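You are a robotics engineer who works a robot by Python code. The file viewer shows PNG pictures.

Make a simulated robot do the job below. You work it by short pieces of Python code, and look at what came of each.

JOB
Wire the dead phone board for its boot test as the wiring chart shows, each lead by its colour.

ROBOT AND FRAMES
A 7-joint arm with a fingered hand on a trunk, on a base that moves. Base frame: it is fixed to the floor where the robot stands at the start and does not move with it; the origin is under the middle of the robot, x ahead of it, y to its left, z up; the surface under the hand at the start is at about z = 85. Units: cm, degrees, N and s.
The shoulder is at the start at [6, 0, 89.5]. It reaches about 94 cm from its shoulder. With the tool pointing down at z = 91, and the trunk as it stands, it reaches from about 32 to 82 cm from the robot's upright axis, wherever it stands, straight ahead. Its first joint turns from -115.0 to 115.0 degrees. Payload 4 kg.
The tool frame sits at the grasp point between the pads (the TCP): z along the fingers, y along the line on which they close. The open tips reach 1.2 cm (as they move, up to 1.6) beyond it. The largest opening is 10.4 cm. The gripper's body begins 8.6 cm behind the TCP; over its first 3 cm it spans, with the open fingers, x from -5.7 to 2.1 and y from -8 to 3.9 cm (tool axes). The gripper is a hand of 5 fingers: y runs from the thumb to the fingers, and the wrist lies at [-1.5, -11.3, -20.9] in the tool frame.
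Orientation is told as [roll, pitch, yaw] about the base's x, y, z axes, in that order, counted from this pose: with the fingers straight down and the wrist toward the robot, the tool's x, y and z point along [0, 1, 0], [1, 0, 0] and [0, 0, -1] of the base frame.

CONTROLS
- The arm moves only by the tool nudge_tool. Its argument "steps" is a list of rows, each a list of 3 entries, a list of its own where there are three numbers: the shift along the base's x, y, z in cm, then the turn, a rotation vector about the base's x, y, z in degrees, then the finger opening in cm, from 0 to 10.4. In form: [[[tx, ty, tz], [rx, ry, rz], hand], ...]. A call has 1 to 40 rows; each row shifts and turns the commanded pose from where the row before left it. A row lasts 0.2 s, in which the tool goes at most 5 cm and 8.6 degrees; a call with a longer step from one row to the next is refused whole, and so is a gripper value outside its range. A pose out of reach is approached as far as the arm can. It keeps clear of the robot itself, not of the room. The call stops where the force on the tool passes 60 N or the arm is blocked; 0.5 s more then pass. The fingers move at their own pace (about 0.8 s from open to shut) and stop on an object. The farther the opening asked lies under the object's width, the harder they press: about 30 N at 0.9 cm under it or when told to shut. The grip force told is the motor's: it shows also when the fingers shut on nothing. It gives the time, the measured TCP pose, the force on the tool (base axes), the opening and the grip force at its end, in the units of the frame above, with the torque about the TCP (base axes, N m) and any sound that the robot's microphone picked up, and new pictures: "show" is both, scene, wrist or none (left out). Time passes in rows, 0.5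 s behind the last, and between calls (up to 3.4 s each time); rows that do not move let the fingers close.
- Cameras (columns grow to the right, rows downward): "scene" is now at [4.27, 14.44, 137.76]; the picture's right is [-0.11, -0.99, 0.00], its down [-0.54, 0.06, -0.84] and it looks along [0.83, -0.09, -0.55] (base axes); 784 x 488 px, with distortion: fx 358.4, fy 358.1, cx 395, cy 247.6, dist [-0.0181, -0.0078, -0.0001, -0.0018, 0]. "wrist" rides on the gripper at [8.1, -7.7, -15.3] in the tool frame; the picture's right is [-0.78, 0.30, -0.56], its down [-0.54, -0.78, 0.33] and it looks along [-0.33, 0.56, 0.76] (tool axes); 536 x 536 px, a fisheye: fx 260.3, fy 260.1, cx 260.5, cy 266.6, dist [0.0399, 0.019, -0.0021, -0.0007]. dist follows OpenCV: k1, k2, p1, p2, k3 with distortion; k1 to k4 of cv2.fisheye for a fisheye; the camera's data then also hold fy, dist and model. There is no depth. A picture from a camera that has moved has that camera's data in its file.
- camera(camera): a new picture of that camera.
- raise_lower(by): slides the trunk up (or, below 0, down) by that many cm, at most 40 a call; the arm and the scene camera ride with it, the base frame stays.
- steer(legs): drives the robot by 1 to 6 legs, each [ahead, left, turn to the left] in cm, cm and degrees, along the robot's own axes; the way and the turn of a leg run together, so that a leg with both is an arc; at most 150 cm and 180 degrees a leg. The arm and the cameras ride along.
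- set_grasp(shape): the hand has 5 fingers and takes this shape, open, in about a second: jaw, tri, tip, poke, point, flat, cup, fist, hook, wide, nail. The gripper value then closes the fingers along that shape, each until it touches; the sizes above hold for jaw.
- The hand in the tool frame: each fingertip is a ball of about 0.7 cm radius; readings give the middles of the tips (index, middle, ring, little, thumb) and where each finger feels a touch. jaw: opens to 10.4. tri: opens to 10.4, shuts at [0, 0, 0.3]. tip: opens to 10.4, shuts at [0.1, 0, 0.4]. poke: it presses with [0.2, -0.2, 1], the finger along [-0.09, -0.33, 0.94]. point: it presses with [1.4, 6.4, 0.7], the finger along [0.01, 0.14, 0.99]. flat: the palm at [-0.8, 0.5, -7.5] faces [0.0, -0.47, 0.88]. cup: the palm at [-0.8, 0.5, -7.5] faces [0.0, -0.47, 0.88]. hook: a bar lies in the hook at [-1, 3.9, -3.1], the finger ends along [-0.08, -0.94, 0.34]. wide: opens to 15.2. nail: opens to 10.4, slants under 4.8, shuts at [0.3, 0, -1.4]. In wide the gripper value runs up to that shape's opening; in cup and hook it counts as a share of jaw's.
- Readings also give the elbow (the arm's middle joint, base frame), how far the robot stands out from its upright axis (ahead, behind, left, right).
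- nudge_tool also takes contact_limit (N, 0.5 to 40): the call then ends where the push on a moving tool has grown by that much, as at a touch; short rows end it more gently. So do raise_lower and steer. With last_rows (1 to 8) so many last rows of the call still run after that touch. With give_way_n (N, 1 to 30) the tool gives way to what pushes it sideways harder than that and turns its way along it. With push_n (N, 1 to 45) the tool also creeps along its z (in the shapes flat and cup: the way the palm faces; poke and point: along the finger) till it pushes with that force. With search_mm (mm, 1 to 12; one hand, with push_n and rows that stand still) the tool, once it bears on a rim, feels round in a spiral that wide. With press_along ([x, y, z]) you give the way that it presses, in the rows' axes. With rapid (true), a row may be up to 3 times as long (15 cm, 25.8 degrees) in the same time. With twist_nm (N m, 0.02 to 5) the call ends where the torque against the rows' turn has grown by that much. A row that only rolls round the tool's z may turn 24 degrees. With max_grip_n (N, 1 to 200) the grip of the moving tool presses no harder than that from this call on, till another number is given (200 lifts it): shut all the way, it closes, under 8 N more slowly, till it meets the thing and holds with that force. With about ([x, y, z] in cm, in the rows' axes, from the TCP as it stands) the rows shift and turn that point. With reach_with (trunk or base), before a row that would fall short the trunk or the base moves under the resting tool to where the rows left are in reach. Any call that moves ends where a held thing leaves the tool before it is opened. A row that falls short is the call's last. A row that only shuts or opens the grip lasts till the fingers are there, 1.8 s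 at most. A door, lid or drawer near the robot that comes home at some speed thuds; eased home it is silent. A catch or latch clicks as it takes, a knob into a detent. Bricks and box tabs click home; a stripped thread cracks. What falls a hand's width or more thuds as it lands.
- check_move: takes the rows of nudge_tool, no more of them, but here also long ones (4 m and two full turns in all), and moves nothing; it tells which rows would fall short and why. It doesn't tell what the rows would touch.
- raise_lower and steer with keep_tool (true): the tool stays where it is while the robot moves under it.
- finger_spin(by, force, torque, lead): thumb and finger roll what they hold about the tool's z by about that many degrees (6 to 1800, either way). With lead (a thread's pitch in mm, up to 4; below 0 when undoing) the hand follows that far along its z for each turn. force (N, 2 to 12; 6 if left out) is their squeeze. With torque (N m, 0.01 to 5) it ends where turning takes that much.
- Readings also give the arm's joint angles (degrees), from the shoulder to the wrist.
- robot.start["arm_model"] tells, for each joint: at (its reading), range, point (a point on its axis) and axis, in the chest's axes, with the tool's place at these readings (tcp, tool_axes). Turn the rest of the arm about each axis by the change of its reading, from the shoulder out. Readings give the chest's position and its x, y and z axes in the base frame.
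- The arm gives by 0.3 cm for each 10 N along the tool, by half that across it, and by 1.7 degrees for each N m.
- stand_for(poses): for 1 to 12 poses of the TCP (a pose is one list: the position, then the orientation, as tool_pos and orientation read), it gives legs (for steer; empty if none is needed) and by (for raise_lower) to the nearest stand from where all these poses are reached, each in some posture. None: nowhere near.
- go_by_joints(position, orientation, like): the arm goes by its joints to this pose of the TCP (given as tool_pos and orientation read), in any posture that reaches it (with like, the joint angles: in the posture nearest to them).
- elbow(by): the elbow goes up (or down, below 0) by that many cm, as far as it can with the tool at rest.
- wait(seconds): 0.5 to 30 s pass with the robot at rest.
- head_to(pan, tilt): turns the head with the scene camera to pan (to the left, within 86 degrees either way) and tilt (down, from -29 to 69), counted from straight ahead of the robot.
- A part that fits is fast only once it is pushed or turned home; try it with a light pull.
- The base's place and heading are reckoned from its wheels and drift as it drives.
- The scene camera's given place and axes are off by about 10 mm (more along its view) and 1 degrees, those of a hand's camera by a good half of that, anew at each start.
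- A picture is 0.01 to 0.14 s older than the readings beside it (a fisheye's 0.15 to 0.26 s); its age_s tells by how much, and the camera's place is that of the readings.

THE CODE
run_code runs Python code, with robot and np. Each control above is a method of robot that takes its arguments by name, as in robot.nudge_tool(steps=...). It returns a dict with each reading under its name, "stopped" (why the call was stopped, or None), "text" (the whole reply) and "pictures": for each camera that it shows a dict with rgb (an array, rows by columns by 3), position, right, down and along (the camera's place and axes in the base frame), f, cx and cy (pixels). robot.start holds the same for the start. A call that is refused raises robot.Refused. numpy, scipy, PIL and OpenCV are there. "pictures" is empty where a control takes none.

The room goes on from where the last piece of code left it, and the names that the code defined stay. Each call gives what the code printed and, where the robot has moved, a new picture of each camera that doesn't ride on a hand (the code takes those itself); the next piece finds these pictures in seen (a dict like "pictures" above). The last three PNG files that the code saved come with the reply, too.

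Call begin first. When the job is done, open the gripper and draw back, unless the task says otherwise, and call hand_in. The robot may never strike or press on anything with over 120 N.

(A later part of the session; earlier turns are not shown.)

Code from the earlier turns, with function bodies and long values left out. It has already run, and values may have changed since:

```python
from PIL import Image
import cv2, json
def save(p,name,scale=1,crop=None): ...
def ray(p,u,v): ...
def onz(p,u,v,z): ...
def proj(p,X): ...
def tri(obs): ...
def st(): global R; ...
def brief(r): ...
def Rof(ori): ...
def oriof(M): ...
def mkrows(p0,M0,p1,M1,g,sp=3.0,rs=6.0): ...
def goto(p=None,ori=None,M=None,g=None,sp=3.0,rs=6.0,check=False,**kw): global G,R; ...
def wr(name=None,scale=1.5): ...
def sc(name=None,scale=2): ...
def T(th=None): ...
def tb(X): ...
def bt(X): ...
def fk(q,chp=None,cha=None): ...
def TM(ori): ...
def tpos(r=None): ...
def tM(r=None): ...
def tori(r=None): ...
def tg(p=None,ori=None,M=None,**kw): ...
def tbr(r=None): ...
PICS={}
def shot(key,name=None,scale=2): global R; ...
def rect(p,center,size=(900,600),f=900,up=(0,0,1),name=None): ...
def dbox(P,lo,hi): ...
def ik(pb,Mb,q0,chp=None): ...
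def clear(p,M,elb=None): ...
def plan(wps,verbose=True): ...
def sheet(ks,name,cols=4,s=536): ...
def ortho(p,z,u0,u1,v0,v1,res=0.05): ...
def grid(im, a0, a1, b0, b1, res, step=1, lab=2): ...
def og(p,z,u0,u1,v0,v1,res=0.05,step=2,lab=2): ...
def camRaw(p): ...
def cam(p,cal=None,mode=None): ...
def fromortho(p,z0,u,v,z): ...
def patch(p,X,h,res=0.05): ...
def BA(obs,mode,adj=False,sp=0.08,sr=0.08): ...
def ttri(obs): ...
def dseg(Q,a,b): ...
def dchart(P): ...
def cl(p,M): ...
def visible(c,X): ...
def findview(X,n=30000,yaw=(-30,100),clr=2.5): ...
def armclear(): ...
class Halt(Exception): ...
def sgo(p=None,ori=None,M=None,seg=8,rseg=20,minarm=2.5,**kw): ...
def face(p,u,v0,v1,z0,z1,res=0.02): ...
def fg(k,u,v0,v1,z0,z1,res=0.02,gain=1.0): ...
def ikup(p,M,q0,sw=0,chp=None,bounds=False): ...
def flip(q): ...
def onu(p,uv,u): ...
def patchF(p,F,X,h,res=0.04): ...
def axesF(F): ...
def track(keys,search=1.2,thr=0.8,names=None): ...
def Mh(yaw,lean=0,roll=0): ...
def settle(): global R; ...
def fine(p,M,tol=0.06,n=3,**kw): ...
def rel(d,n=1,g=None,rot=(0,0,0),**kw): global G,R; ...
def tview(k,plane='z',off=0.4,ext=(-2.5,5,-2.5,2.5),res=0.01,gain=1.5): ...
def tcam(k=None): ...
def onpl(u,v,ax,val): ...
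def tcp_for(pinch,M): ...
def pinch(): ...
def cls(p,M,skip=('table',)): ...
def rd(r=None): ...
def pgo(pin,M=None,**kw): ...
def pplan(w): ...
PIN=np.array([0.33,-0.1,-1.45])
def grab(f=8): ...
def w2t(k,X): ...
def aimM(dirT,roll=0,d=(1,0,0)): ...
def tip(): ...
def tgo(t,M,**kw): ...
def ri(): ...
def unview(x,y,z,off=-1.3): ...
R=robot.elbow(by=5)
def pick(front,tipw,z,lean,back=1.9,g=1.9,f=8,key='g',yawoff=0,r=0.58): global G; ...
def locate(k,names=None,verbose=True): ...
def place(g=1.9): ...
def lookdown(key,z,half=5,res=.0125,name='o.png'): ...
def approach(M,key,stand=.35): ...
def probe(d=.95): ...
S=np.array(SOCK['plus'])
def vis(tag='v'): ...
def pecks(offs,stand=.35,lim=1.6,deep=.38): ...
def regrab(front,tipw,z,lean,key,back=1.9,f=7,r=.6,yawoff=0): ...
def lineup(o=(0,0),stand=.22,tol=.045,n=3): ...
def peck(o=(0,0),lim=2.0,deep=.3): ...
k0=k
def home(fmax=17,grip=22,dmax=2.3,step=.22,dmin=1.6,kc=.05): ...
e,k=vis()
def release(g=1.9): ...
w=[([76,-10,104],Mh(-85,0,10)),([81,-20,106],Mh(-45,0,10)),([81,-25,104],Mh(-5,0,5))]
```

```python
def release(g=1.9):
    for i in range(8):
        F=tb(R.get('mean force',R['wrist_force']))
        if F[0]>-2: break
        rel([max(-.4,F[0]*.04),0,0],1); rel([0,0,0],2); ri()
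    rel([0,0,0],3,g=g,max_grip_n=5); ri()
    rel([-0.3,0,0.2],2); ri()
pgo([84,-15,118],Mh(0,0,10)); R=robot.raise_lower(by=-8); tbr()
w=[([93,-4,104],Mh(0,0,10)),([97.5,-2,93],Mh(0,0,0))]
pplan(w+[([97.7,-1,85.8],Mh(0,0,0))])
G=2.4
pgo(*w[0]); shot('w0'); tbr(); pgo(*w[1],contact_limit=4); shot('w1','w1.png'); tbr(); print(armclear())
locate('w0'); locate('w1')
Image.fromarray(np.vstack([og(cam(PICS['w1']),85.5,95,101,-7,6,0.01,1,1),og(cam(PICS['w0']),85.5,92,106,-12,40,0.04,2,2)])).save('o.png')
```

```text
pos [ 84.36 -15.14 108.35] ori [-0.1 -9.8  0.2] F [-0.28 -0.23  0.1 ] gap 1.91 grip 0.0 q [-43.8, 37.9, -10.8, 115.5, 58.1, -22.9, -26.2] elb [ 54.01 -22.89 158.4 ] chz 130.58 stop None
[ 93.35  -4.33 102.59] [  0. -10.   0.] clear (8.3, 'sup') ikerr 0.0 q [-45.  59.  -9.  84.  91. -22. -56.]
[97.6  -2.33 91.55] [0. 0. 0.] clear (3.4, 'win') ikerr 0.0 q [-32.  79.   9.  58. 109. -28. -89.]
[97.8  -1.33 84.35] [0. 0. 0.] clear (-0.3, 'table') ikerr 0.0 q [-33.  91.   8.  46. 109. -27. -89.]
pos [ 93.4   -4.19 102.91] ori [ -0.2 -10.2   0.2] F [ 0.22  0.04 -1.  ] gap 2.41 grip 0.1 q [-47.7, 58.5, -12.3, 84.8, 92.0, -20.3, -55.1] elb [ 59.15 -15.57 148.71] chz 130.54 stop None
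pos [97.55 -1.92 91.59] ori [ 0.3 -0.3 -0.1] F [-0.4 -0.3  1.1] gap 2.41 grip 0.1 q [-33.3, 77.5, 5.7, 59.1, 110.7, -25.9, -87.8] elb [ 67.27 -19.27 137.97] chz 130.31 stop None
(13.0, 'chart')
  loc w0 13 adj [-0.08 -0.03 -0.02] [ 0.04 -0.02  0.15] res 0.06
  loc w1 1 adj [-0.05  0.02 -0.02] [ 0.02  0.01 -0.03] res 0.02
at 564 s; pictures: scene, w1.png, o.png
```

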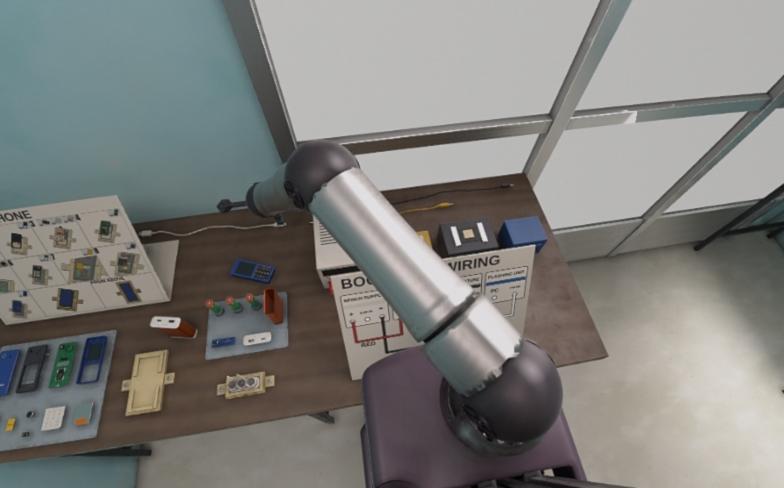

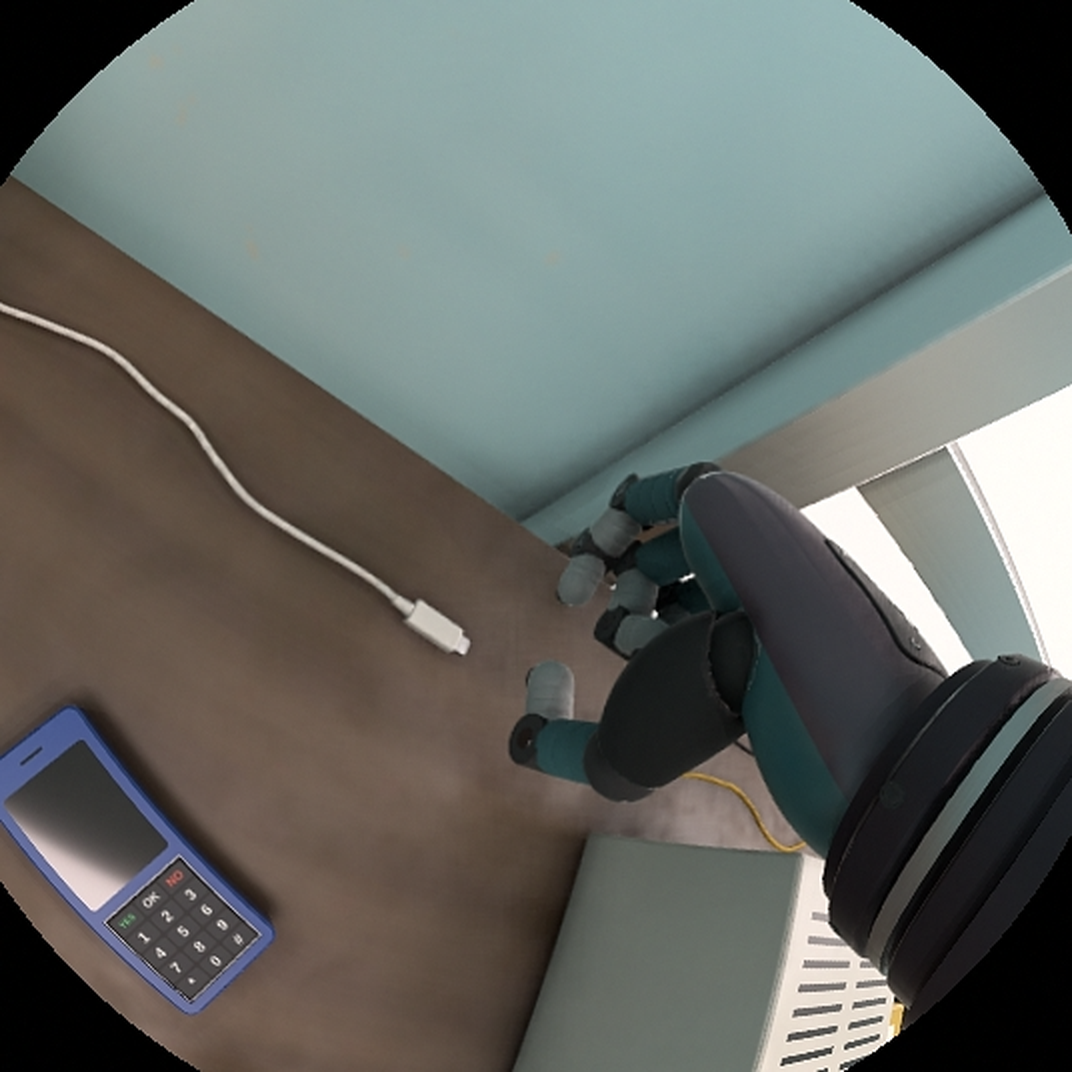

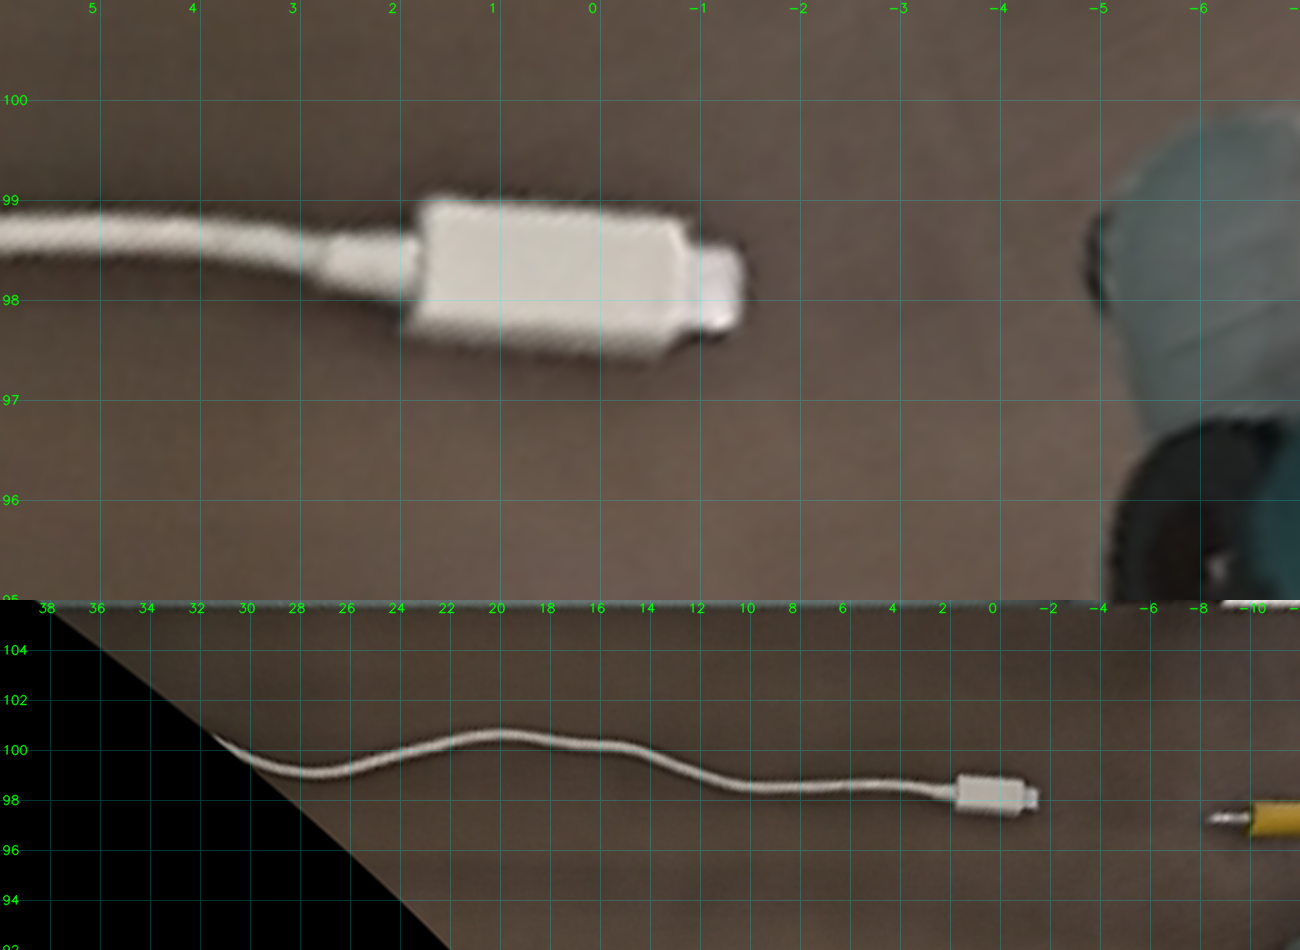

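```python
def pickat(pn,yaw,z,lean,key,g=2.1,f=8,r=.35,ext=(-3.5,4,-2,2)):
    global G; G=g
    M=Mh(yaw,lean,0); print(cls(tcp_for([*pn,z+.78],M),M))
    pgo([*pn,z+3.2],M,contact_limit=3); settle()
    tg(tcp_for([*pn,z+1.6],M),M=M,sp=.6,contact_limit=3); settle(); rd()
    e=np.r_[np.array(pn)-pinch()[:2],0]; rel(e*.6+[0,0,-.2],1)
    grab(f); shot(key+'a'); rel([0,0,1.8],3); shot(key+'b'); rd()
    pt,Mt=locate(key+'a'); c=pt+Mt@PIN
    Image.fromarray(np.hstack([np.vstack([tview(k,off=-1.3,ext=ext,gain=1.1) for k in(key+'a',key+'b')]),og(cam(PICS[key+'a']),z+r,np.round(c[0])-5,np.round(c[0])+5-1e-6,np.round(c[1])-5,np.round(c[1])+5,0.0125,1,1)])).save('t.png')
pickat((98.2,0.6),-3.5,85.0,0,'w2')
```

```text
{'win': 2.7}
  pinch [97.99  0.67 86.61] F [-0.06 -0.39 -0.03] gap 2.11 grip 0.0 tips [0.31, 1.84, -1.44] [0.22, -1.85, -1.49] touch None | None 
  pinch [98.19  0.54 85.78] F [0.5  0.27 2.  ] gap 2.08 grip 0.0 tips [0.27, 1.87, -1.39] [0.19, -1.94, -1.53] touch [[0.67, 1.44, -0.72], None, None, None, None] | stopped in row 9: the force on the tool changed by as much as was asked; the commanded pose now lies on the row's line, as far along as the tool got 
  pinch [98.36  0.46 85.76] F [ 1.2  -0.07  3.88] gap 0.92 grip 4.9 tips [0.38, 0.94, -1.36] [0.35, -1.29, -1.58] touch [[0.44, 0.96, -0.9], None, None, None, [0.22, -0.63, -1.28]] | None 
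  pinch [98.37  0.45 85.77] F [1.71 0.56 4.53] gap 0.82 grip 7.8 tips [0.38, 0.94, -1.36] [0.25, -1.34, -1.49] touch [[0.29, 0.77, -0.87], None, None, None, [0.2, -0.67, -1.28]] | None 
  pinch [98.21  0.49 87.43] F [0.52 0.14 0.19] gap 0.8 grip 7.5 tips [0.38, 0.94, -1.36] [0.15, -1.28, -1.47] touch [[0.1, 0.55, -0.99], None, None, None, [0.12, -0.65, -1.25]] | None
at 578 s; pictures: scene, t.png
```

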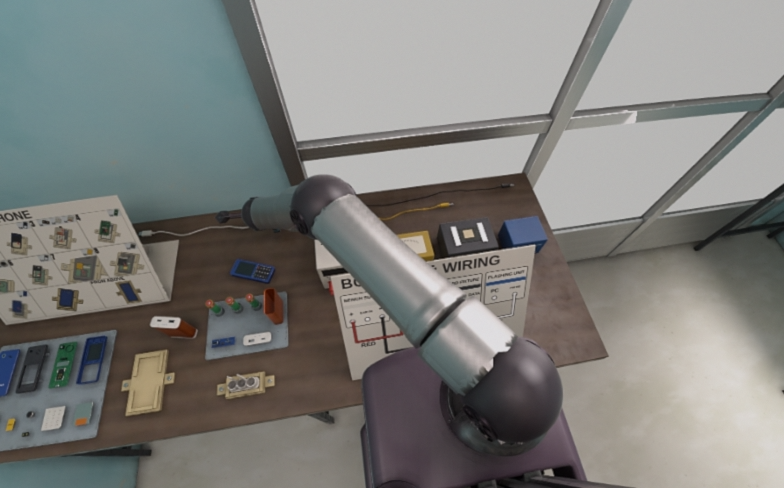

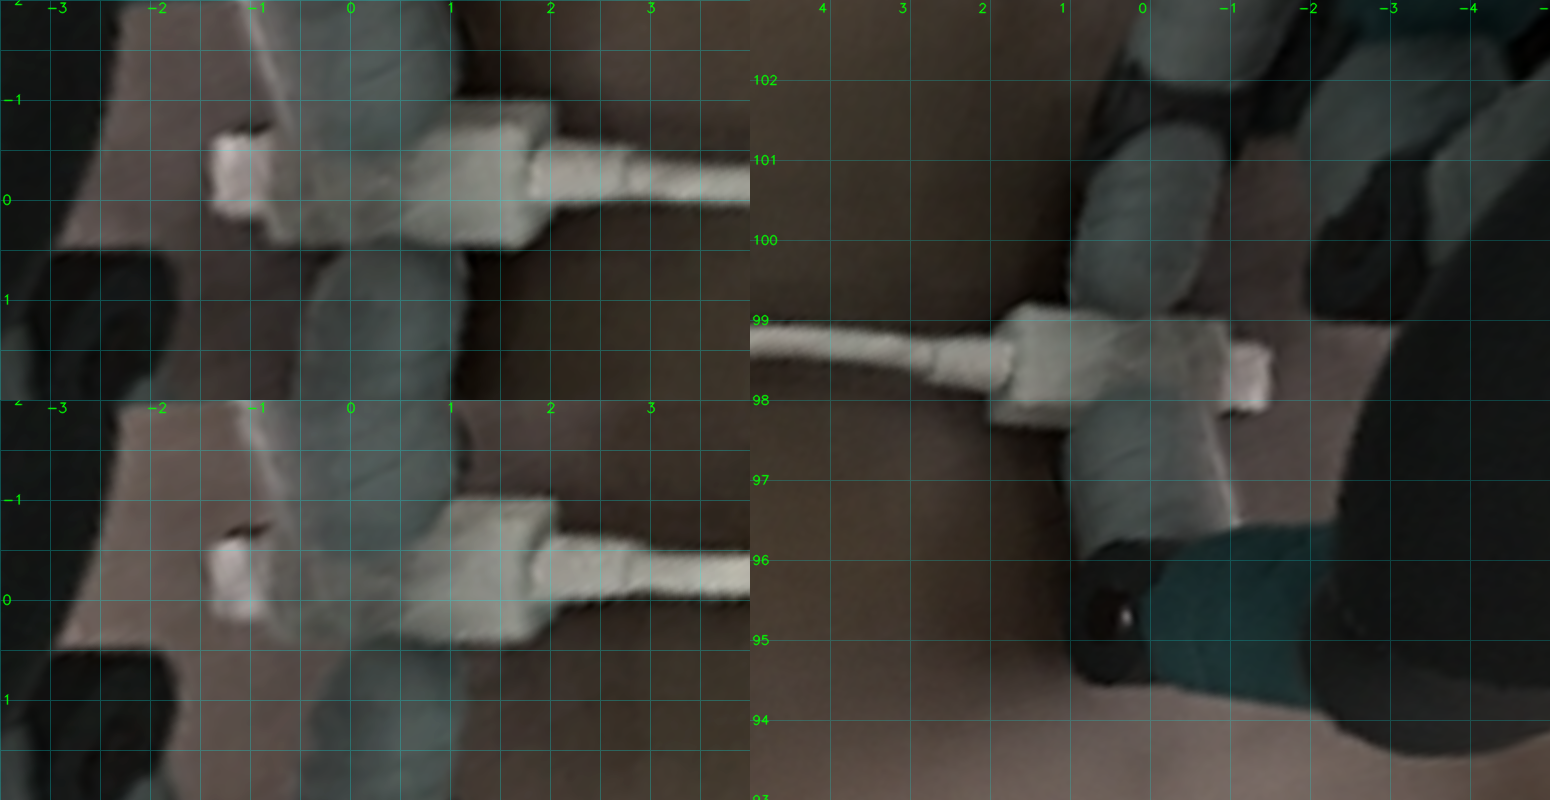

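```python
w=[([97.5,-2,97],Mh(0,0,5)),([96,-6,112],Mh(5,0,20)),([94,-6,122],Mh(10,0,25))]
pplan(w)
for p,m in w: pgo(p,m,sp=1.5,seg=16); tbr(); rd()
shot('w3','w1.png')
```

```text
[97.73 -2.33 95.56] [ 0. -5.  0.] clear (3.0, 'win') ikerr 0.0 q [-36.  72.   1.  66. 103. -25. -77.]
[ 96.62  -6.28 110.67] [  0. -20.   5.] clear (4.0, 'win') ikerr 0.0 q [-41.  50.  -7.  90.  65. -24. -41.]
[ 94.75  -6.2  120.73] [ -0. -25.  10.] clear (6.7, 'win') ikerr 0.0 q [-42.  36.  -8.  98.  61. -23. -43.]
pos [97.52 -2.3  95.48] ori [ 0.1 -4.9 -0.2] F [ 0.21 -0.37 -0.6 ] gap 0.8 grip 8.1 q [-36.3, 71.6, 1.1, 66.0, 103.4, -24.7, -76.8] elb [ 65.6  -18.37 141.08] chz 130.31 stop None
  pinch [97.29 -1.97 96.92] F [ 0.21 -0.37 -0.6 ] gap 0.8 grip 8.1 tips [0.38, 0.94, -1.36] [0.15, -1.28, -1.47] touch [[0.14, 0.45, -1.02], None, None, None, [0.12, -0.71, -1.13]] | None 
pos [ 96.91  -6.29 110.72] ori [  0.  -20.3   4.7] F [ 0.36 -0.21  0.9 ] gap 0.8 grip 7.9 q [-44.3, 49.9, -12.2, 90.1, 65.2, -21.9, -37.6] elb [ 58.08 -19.03 152.66] chz 130.18 stop None
  pinch [ 96.28  -6.01 112.05] F [ 0.36 -0.21  0.9 ] gap 0.8 grip 7.9 tips [0.38, 0.94, -1.36] [0.31, -1.3, -1.52] touch [[0.11, 0.51, -1.0], None, None, None, [0.17, -0.8, -1.2]] | None 
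pos [ 94.6   -5.96 120.57] ori [  0.1 -25.2  10.3] F [-0.4 -0.3 -0.3] gap 0.79 grip 8.1 q [-45.6, 35.8, -12.7, 97.9, 59.3, -20.4, -38.9] elb [ 53.58 -23.3  159.01] chz 130.18 stop None
  pinch [ 93.84  -5.76 121.84] F [-0.4 -0.3 -0.3] gap 0.79 grip 8.1 tips [0.38, 0.94, -1.36] [0.31, -1.3, -1.52] touch [[0.15, 0.49, -1.05], None, None, None, [0.2, -0.73, -1.04]] | None
at 586 s; pictures: scene, w1.png
```

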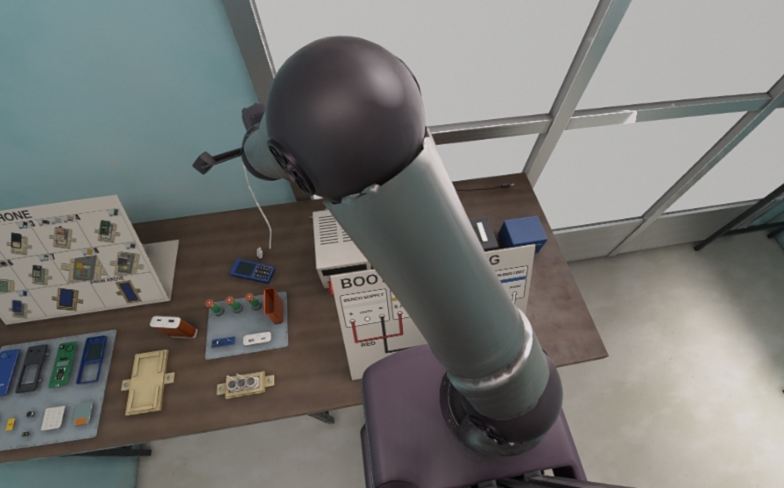

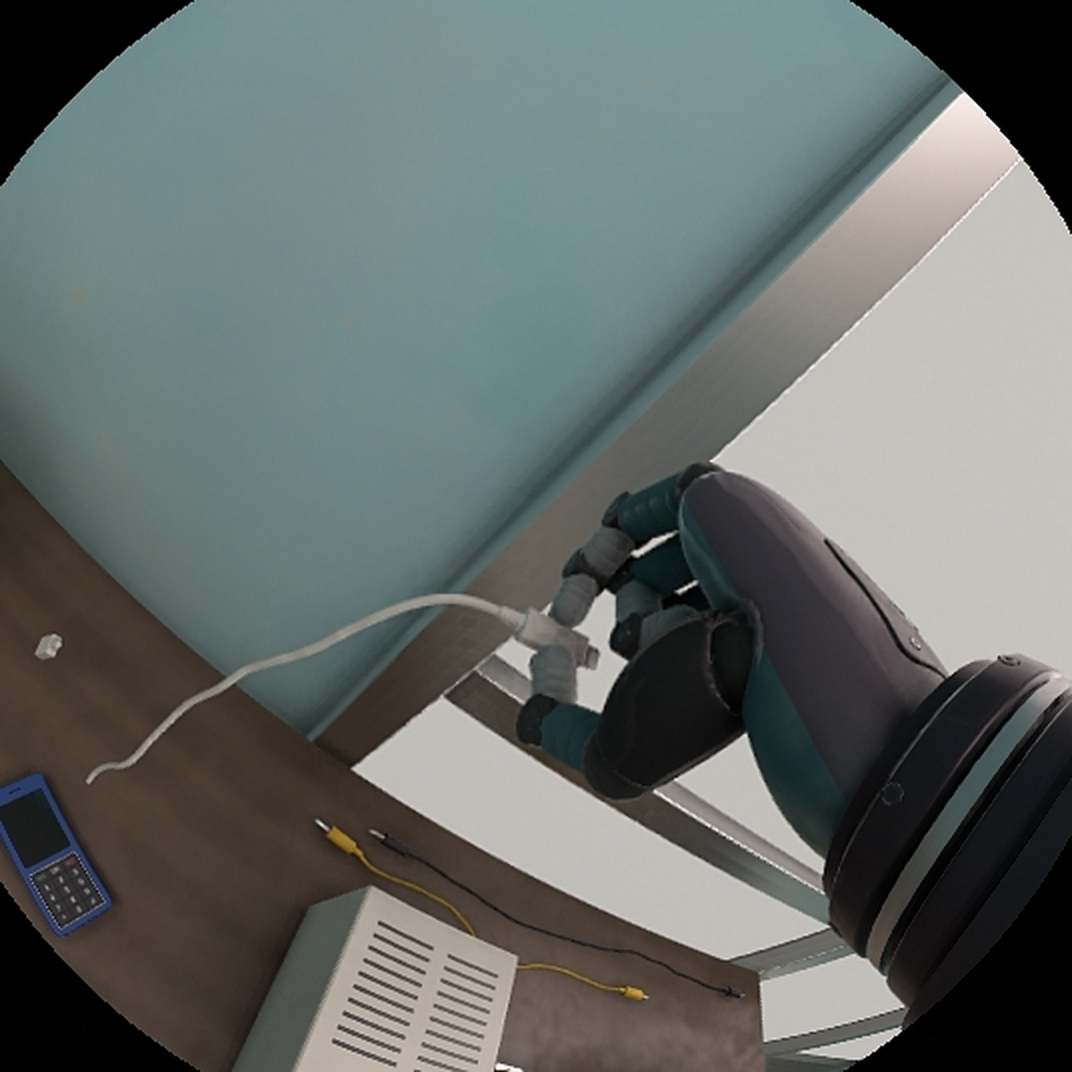

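```python
ss=[]
for i in range(3):
    R=robot.wait(seconds=1.0); shot(f'w4{i}'); ss.append(sc())
rd(); print(R['text'][-300:])
Image.fromarray(np.vstack([np.hstack([cv2.resize(PICS[f'w4{i}']['rgb'][250:490,0:240],(600,600),interpolation=cv2.INTER_CUBIC) for i in range(3)]),np.hstack([cv2.resize(s['rgb'][150:300,170:320],(600,600),interpolation=cv2.INTER_CUBIC) for s in ss])])).save('s.png')
```

```text
pinch [ 93.84  -5.79 121.86] F [ 0.12 -0.1   0.  ] gap 0.78 grip 8.0 tips [0.38, 0.94, -1.36] [0.31, -1.3, -1.52] touch [[0.0, 0.54, -0.87], None, None, None, [0.18, -0.84, -1.06]] | None 
7.94, -7.53, 159.01]
trunk travel left (down, up): [-88.3, 10.7]
robot x, y, heading: [41.65, -27.5, 15.3]
stands out: [65.1, 27.6, 34.6, 27.6]
chest position: [41.78, -26.8, 130.18]
chest axes: [[0.964, 0.2659, -0.0013], [-0.2659, 0.964, -0.0017], [0.0008, 0.002, 1.0]]
head pan, tilt: [-10.0, 59.9]
at 595 s; pictures: scene, s.png
```

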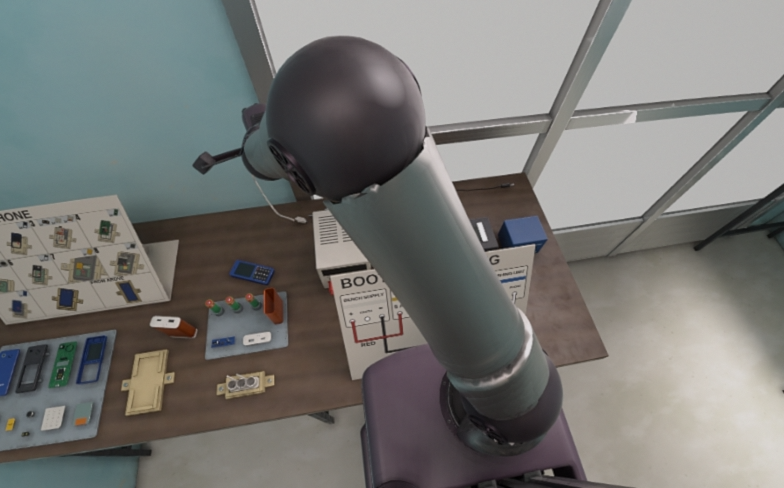

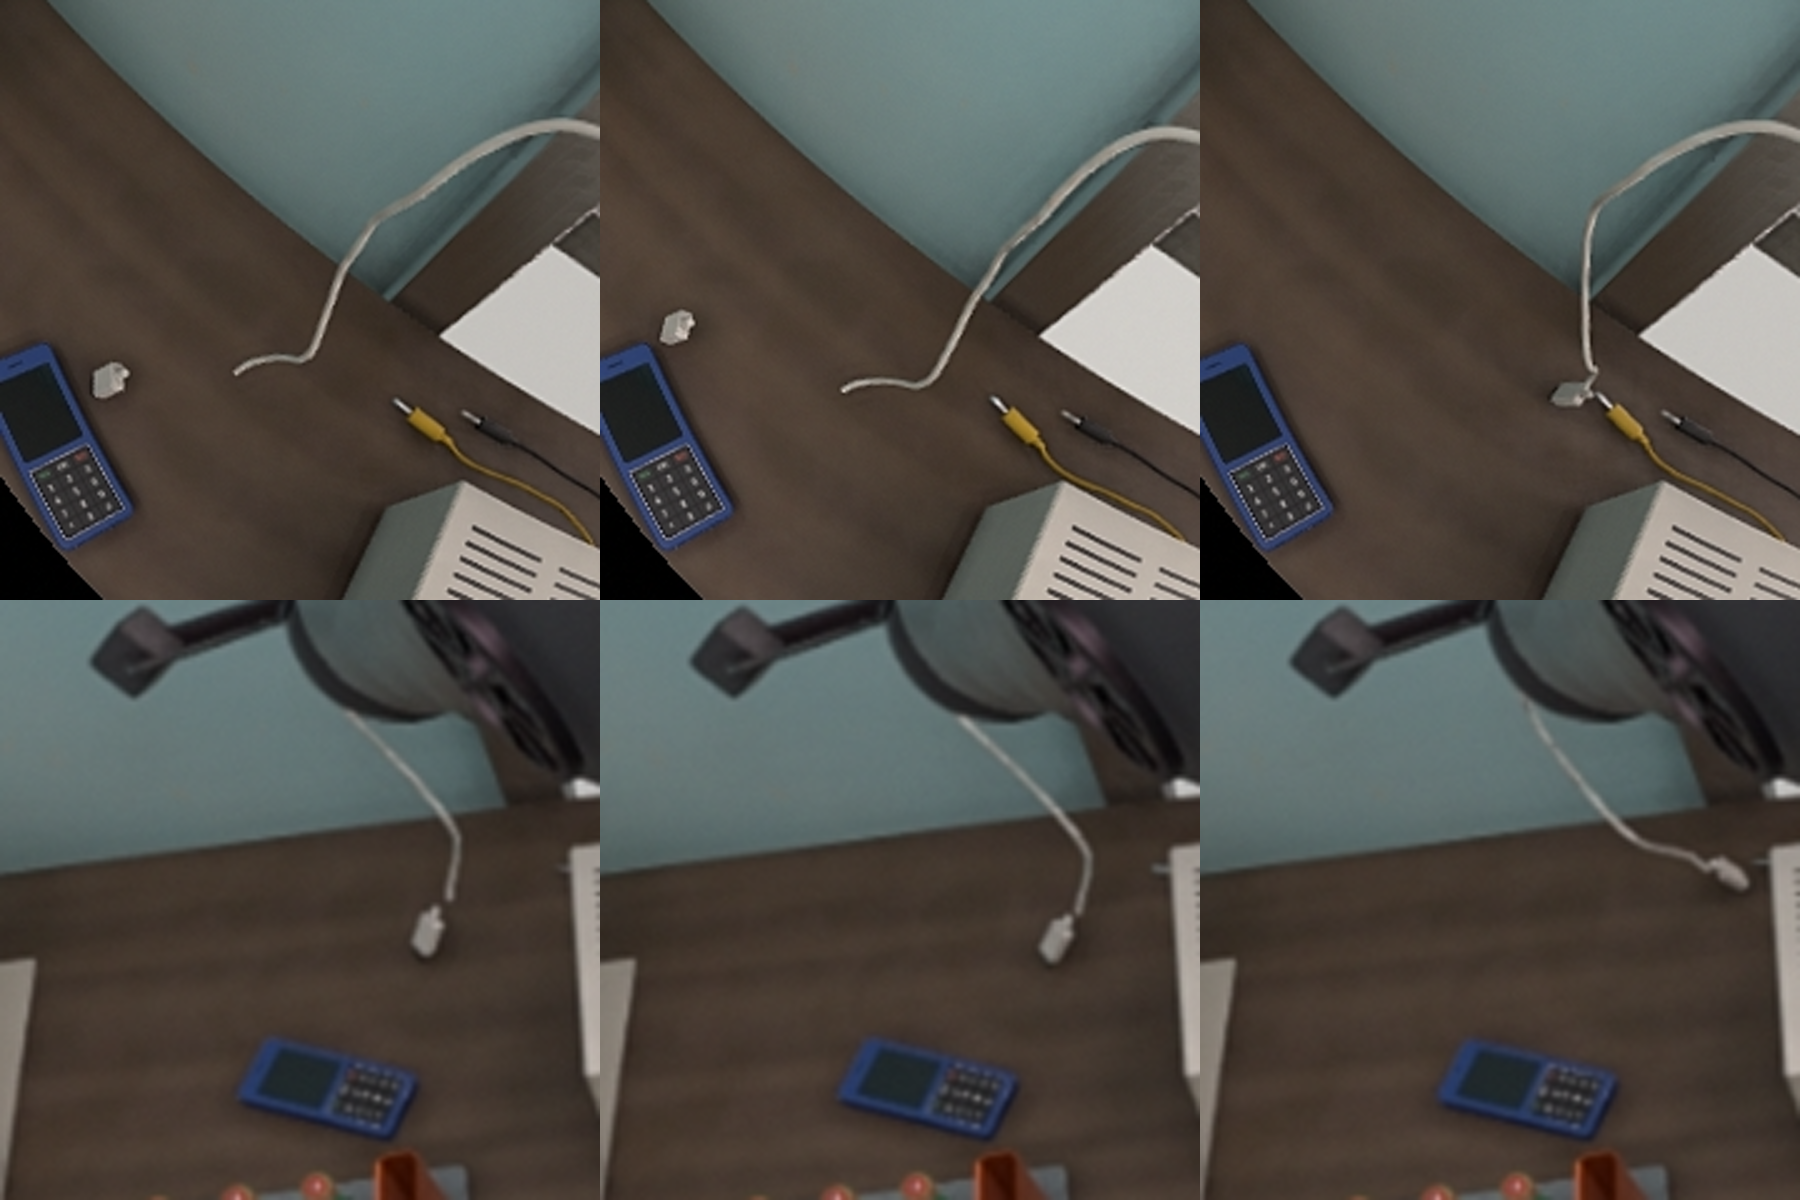

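```python
rel([1,0,-6],8); R=robot.wait(seconds=1); shot('w5','w1.png'); rd()
Image.fromarray(np.hstack([tview(k,off=-1.3,ext=(-3.5,4,-2,2),gain=1.1) for k in('w2b','w5')])).save('t.png')
```

```text
pinch [ 94.81  -5.96 116.07] F [-0.12  0.09 -0.49] gap 0.76 grip 8.4 tips [0.38, 0.94, -1.36] [0.26, -1.3, -1.54] touch [[-0.12, 0.5, -0.88], None, None, None, [-0.06, -0.82, -1.03]] | None
at 600 s; pictures: scene, w1.png, t.png
```

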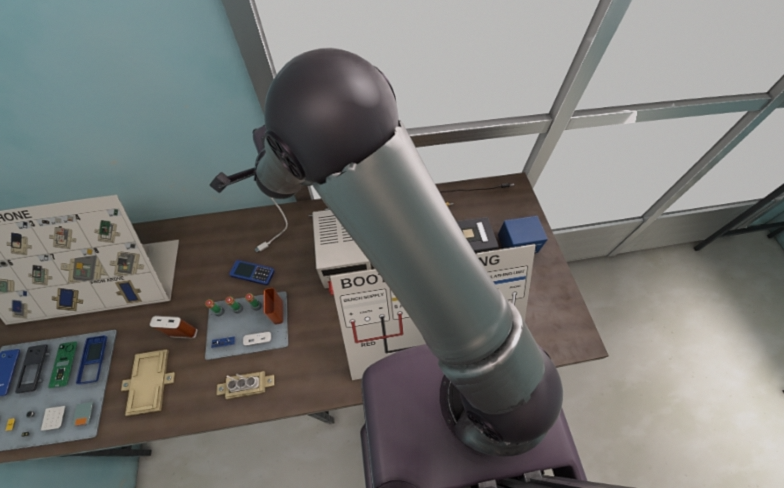

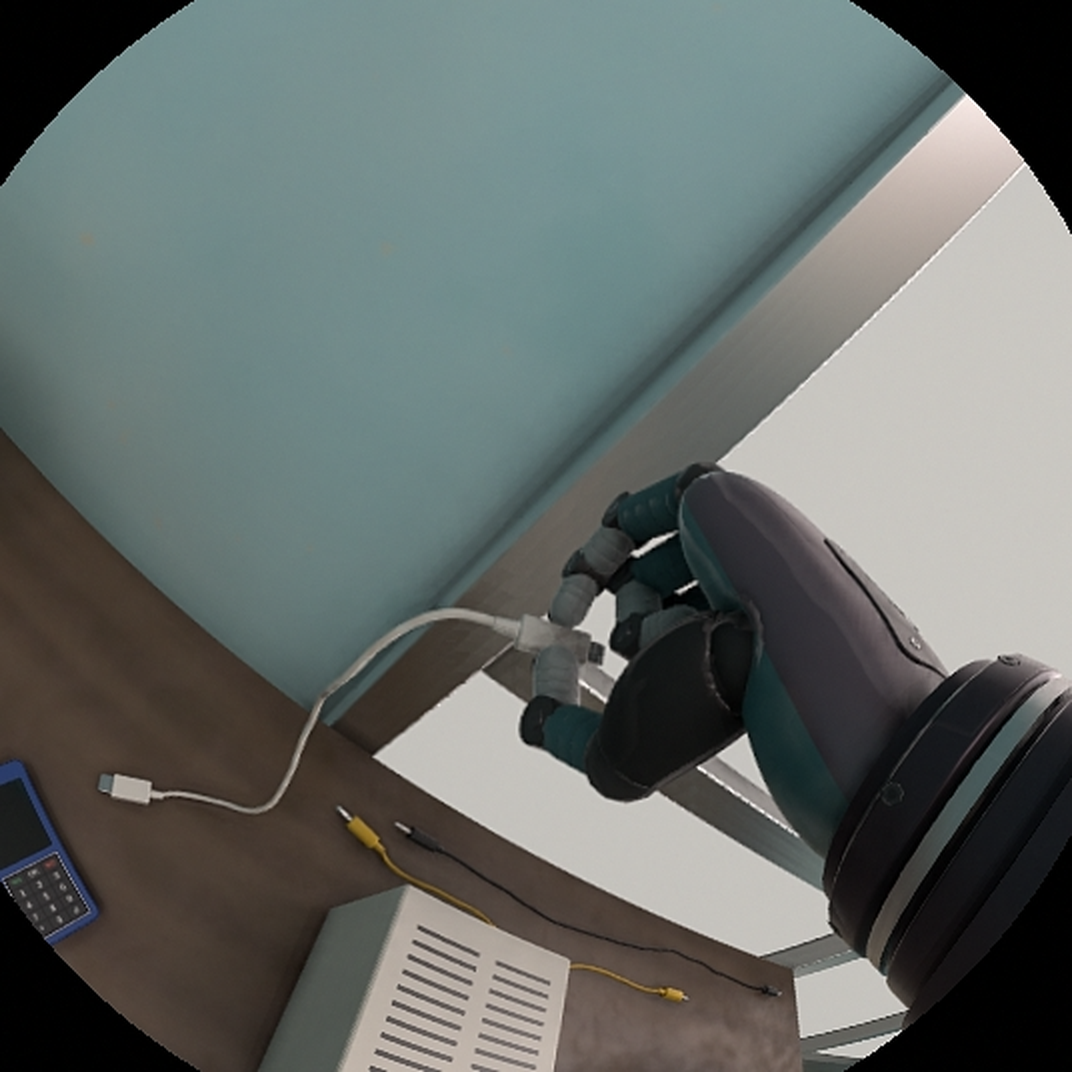

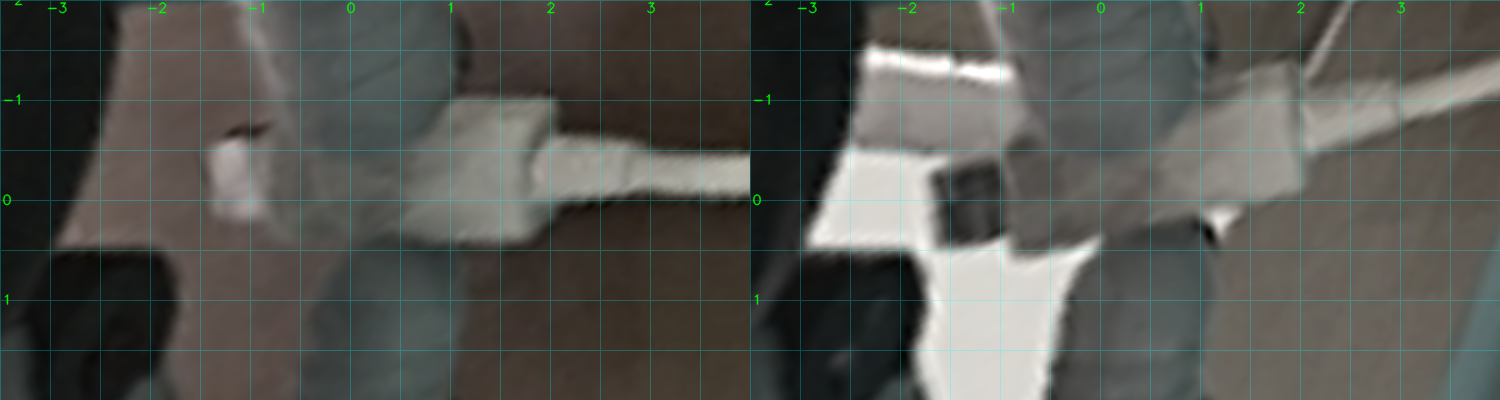

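```python
w=[([96,-17,107],Mh(0,0,10)),([95,-25,96],Mh(0,0,0)),([93.8,-27.8,87.8],Mh(0,-3,0))]
res=pplan(w+[([93.8,-27.8,85.8],Mh(0,-3,0))])
for p,m in w: pgo(p,m,sp=1.2,seg=16,contact_limit=3); rd(); print(armclear())
shot('w6','w1.png')
```

```text
[ 96.35 -17.33 105.59] [  0. -10.   0.] clear (5.3, 'win') ikerr 0.0 q [-34.  51. -13.  95.  55. -13. -30.]
[ 95.1  -25.33  94.55] [0. 0. 0.] clear (-0.1, 'sup') ikerr 0.0 q [-14.  62.  -0.  92.  39. -12. -27.]
[ 93.9  -28.05  86.33] [3. 0. 0.] clear (0.8, 'sup') ikerr 0.0 q [ -1.  74.  11.  89.  23. -21. -23.]
[ 93.9  -28.05  84.33] [3. 0. 0.] clear (-0.3, 'table') ikerr 0.0 q [ -1.  77.  11.  86.  22. -22. -23.]
  pinch [ 96.07 -17.04 106.83] F [-0.38  0.11 -0.4 ] gap 0.75 grip 8.0 tips [0.38, 0.94, -1.36] [0.26, -1.3, -1.54] touch [[-0.03, 0.47, -0.95], None, None, None, [-0.04, -0.77, -1.03]] | None 
(16.2, 'chart')
STOPPED stopped in row 11: the force on the tool changed by as much as was asked; the commanded pose now lies on the row's line, as far along as the tool got
pos [ 95.36 -24.35  96.37] ori [ 0.2 -1.7  0.1] F [ 1.44 -0.42  1.7 ] gap 0.72 grip 8.4 q [-16.3, 59.2, -1.2, 93.4, 38.7, -13.2, -25.5] elb [ 67.66 -29.67 147.98] chz 130.12 stop stopped in row 11: the force on the tool changed by as much as was asked; the commanded pose now lies on the row's line, as far along as the tool got
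time_s: 612.3
tool_pos: [98.37, 3.05, 96.37]
orientation: [0.2, -1.7, 16.2]
wrist_force: [1.5, 0.0, 1.7]
torque: [0.0, 0.08, 0.02]
finger_gap: 0.72
gripper_force: 8.4
shape: nail
fingertips: [[0.38, 0.94, -1.36], [-0.91, -0.2, -5.84], [-2.53, -0.5, -6.47], [-3.7, -0.57, -6.98], [0.32, -1.3, -1.43]]
touch: [[0.05, 0.56, -0.85], -, -, -, [0.16, -1.2, -1.07]]
joint angles: [-16.3, 59.2, -1.2, 93.4, 3
Traceback (most recent call last):
  File "code82", line 4, in <module>
    for p,m in w: pgo(p,m,sp=1.2,seg=16,contact_limit=3); rd(); print(armclear())
                  ~~~^^^^^^^^^^^^^^^^^^^^^^^^^^^^^^^^^^^
  File "code41", line 4, in pgo
    return sgo(tcp_for(pin,M),M=M,**kw)
  File "code21", line 15, in sgo
    tbr(); print(R['text'][:400]); raise Halt(f'err {err:.1f} rot {re:.1f} arm {armclear()}')
                                   ^^^^^^^^^^^^^^^^^^^^^^^^^^^^^^^^^^^^^^^^^^^^^^^^^^^^^^^^^^
Halt: err 2.1 rot 1.7 arm (13.6, 'chart')
at 612 s; pictures: scene
```

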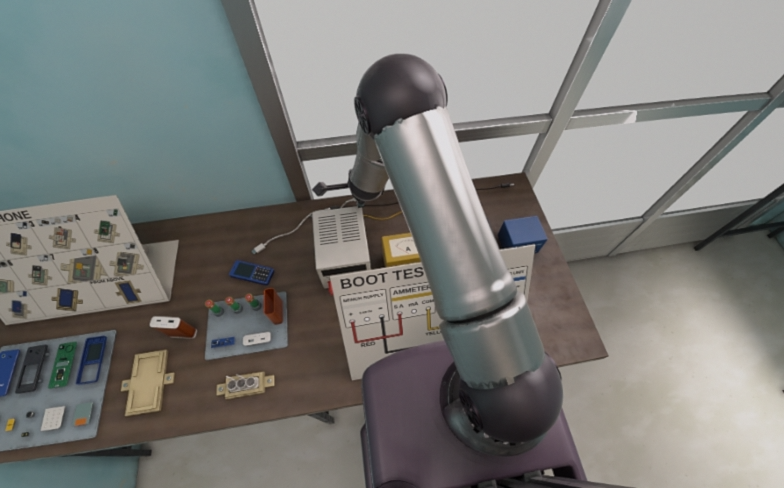

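```python
def run(w,minc=0.7,touch=True,**kw):
    res=pplan(w)
    if min(r[0] for r in res)<minc or max(r[1] for r in res)>.3: raise Halt('plan too tight')
    kw.setdefault('seg',16); kw.setdefault('rseg',30); kw.setdefault('sp',1.5); kw.setdefault('rs',5)
    for p,m in w:
        pgo(p,m,**(dict(kw,contact_limit=3) if touch else kw)); print('   at',pinch(),'q',R['joint angles'],'arm',armclear(),'gap',R['finger_gap'])
rel([0.3,-0.3,1.5],2); rd()
run([([95.3,-28.2,98.5],Mh(0,-3,0)),([93.8,-28.2,87.8],Mh(0,-3,0))])
shot('w6','w1.png'); rd()
```

```text
pinch [ 95.42 -24.17  99.21] F [0.06 0.19 0.6 ] gap 0.71 grip 7.9 tips [0.38, 0.94, -1.36] [0.27, -1.38, -1.47] touch [[0.08, 0.37, -0.9], None, None, None, [0.06, -0.81, -0.99]] | None 
[ 95.4  -28.45  97.03] [3. 0. 0.] clear (1.8, 'sup') ikerr 0.0 q [ -5.  58.   6.  95.  31. -11. -26.]
[ 93.9  -28.45  86.33] [3. 0. 0.] clear (1.7, 'table') ikerr 0.0 q [ -0.  74.  12.  89.  23. -22. -24.]
   at [ 95.32 -28.15  98.59] q [-4.7, 57.5, 5.6, 94.9, 30.5, -11.4, -25.6] arm (14.6, 'chart') gap 0.71
   at [ 93.87 -28.2   87.7 ] q [-0.7, 73.7, 10.8, 88.5, 22.7, -20.7, -23.4] arm (9.9, 'chart') gap 0.72
  pinch [ 93.85 -28.21  87.71] F [-0.49 -0.2  -0.32] gap 0.72 grip 7.7 tips [0.26, 0.92, -1.32] [0.18, -1.39, -1.48] touch [[-0.03, 0.39, -0.89], None, None, None, [0.15, -0.86, -1.07]] | None
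at 621 s; pictures: scene, w1.png
```

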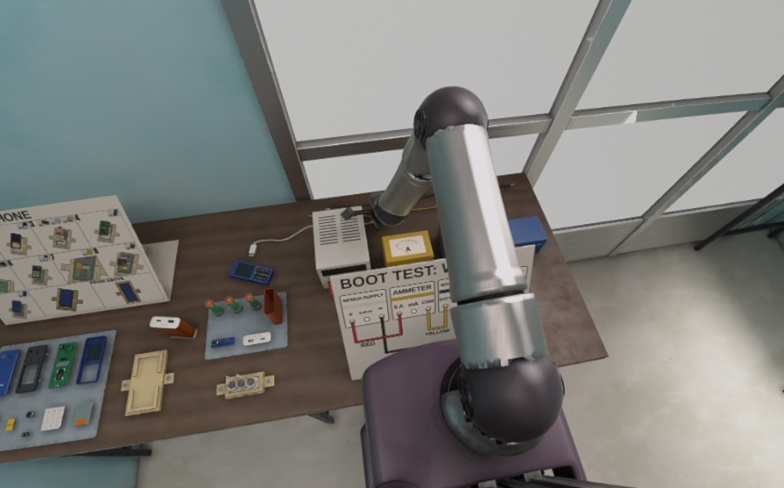

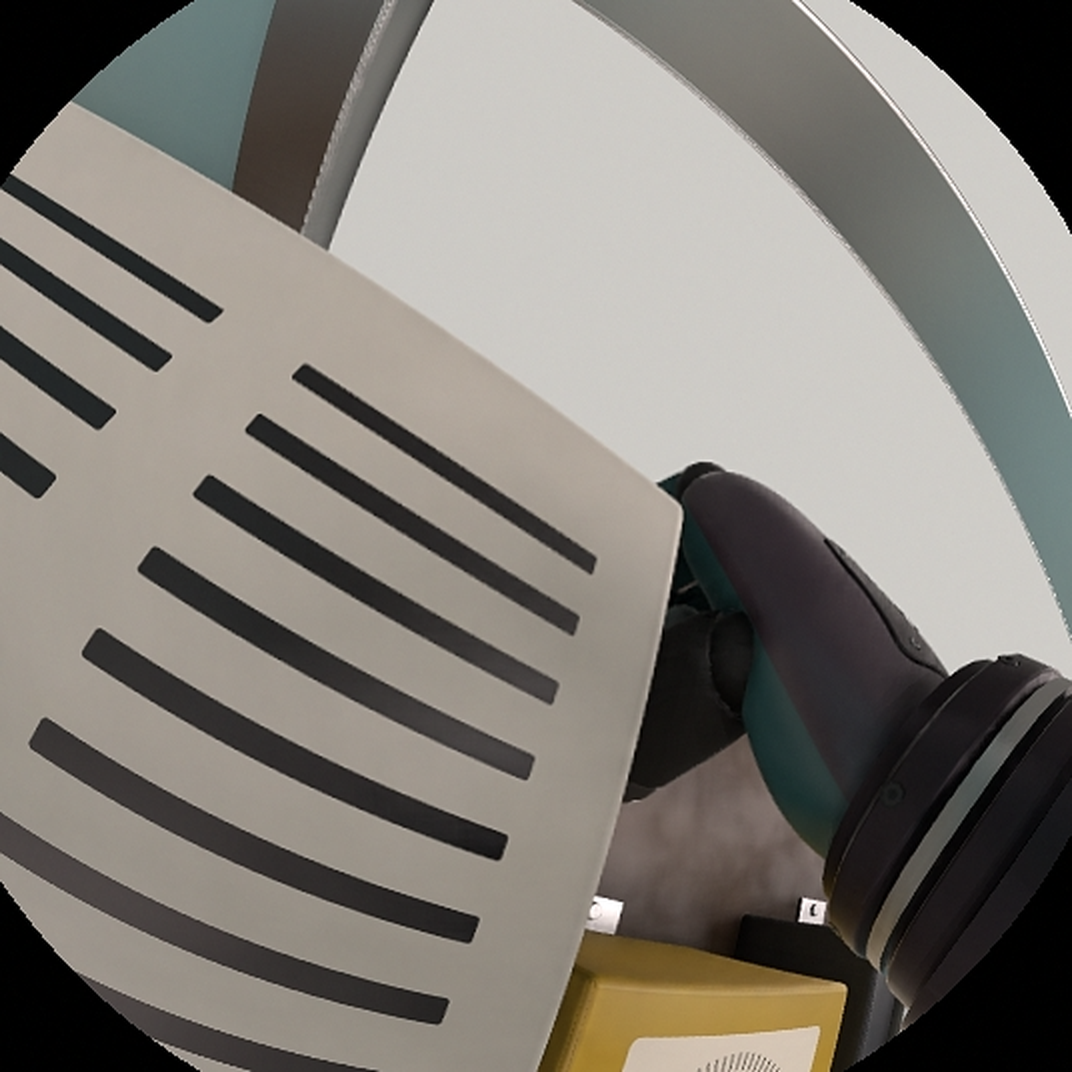

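```python
place(2.1)
rel([0,-1,4],4,contact_limit=3)
run([([94,-30,102],Mh(0,0,0)),([93,-12,104],Mh(10,0,5)),([91,1,96],Mh(25,0,0))],touch=False)
shot('w7','w1.png'); locate('w7')
Image.fromarray(og(cam(PICS['w7']),85.5,83,99,-8,12,0.015,1,1)).save('o.png')
```

```text
pinch [ 93.86 -28.33  86.  ] F [0.32 0.01 0.7 ] gap 0.76 grip 8.3 tips [0.27, 0.99, -1.36] [0.24, -1.28, -1.46] touch [[0.01, 0.4, -0.92], None, None, None, [0.08, -0.72, -0.83]] | stopped in row 15: the force on the tool changed by as much as was asked; the commanded pose now lies on the row's line, as far along as the tool got 
  pinch [ 93.88 -28.28  85.81] F [-0.18 -0.3   0.56] gap 2.15 grip 0.0 tips [0.15, 1.79, -1.36] [0.23, -1.92, -1.52] touch None | None 
[ 94.1  -30.33 100.55] [0. 0. 0.] clear (4.1, 'sup') ikerr 0.0 q [ -9.  51.  -0.  99.  31.  -9. -25.]
[ 93.28 -12.29 102.56] [ 0. -5. 10.] clear (4.5, 'sup') ikerr 0.0 q [-36.  53. -11.  94.  45.  -8. -25.]
[91.23  0.74 94.55] [ 0.  0. 25.] clear (4.2, 'sup') ikerr 0.0 q [-47.  69. -15.  75.  46.   2. -25.]
   at [ 93.98 -30.01 102.14] q [-7.4, 51.1, 0.9, 99.8, 30.0, -9.4, -24.1] arm (15.4, 'chart') gap 2.1
   at [ 92.95 -12.19 103.83] q [-33.8, 52.6, -8.6, 94.5, 42.2, -9.4, -23.7] arm (14.2, 'chart') gap 2.1
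   at [90.88  1.12 96.12] q [-46.7, 68.4, -14.5, 75.3, 44.3, 2.3, -23.7] arm (12.8, 'chart') gap 2.1
  loc w7 5 adj [-0.05  0.   -0.01] [-0.03  0.01  0.02] res 0.05
at 638 s; pictures: scene, w1.png, o.png
```

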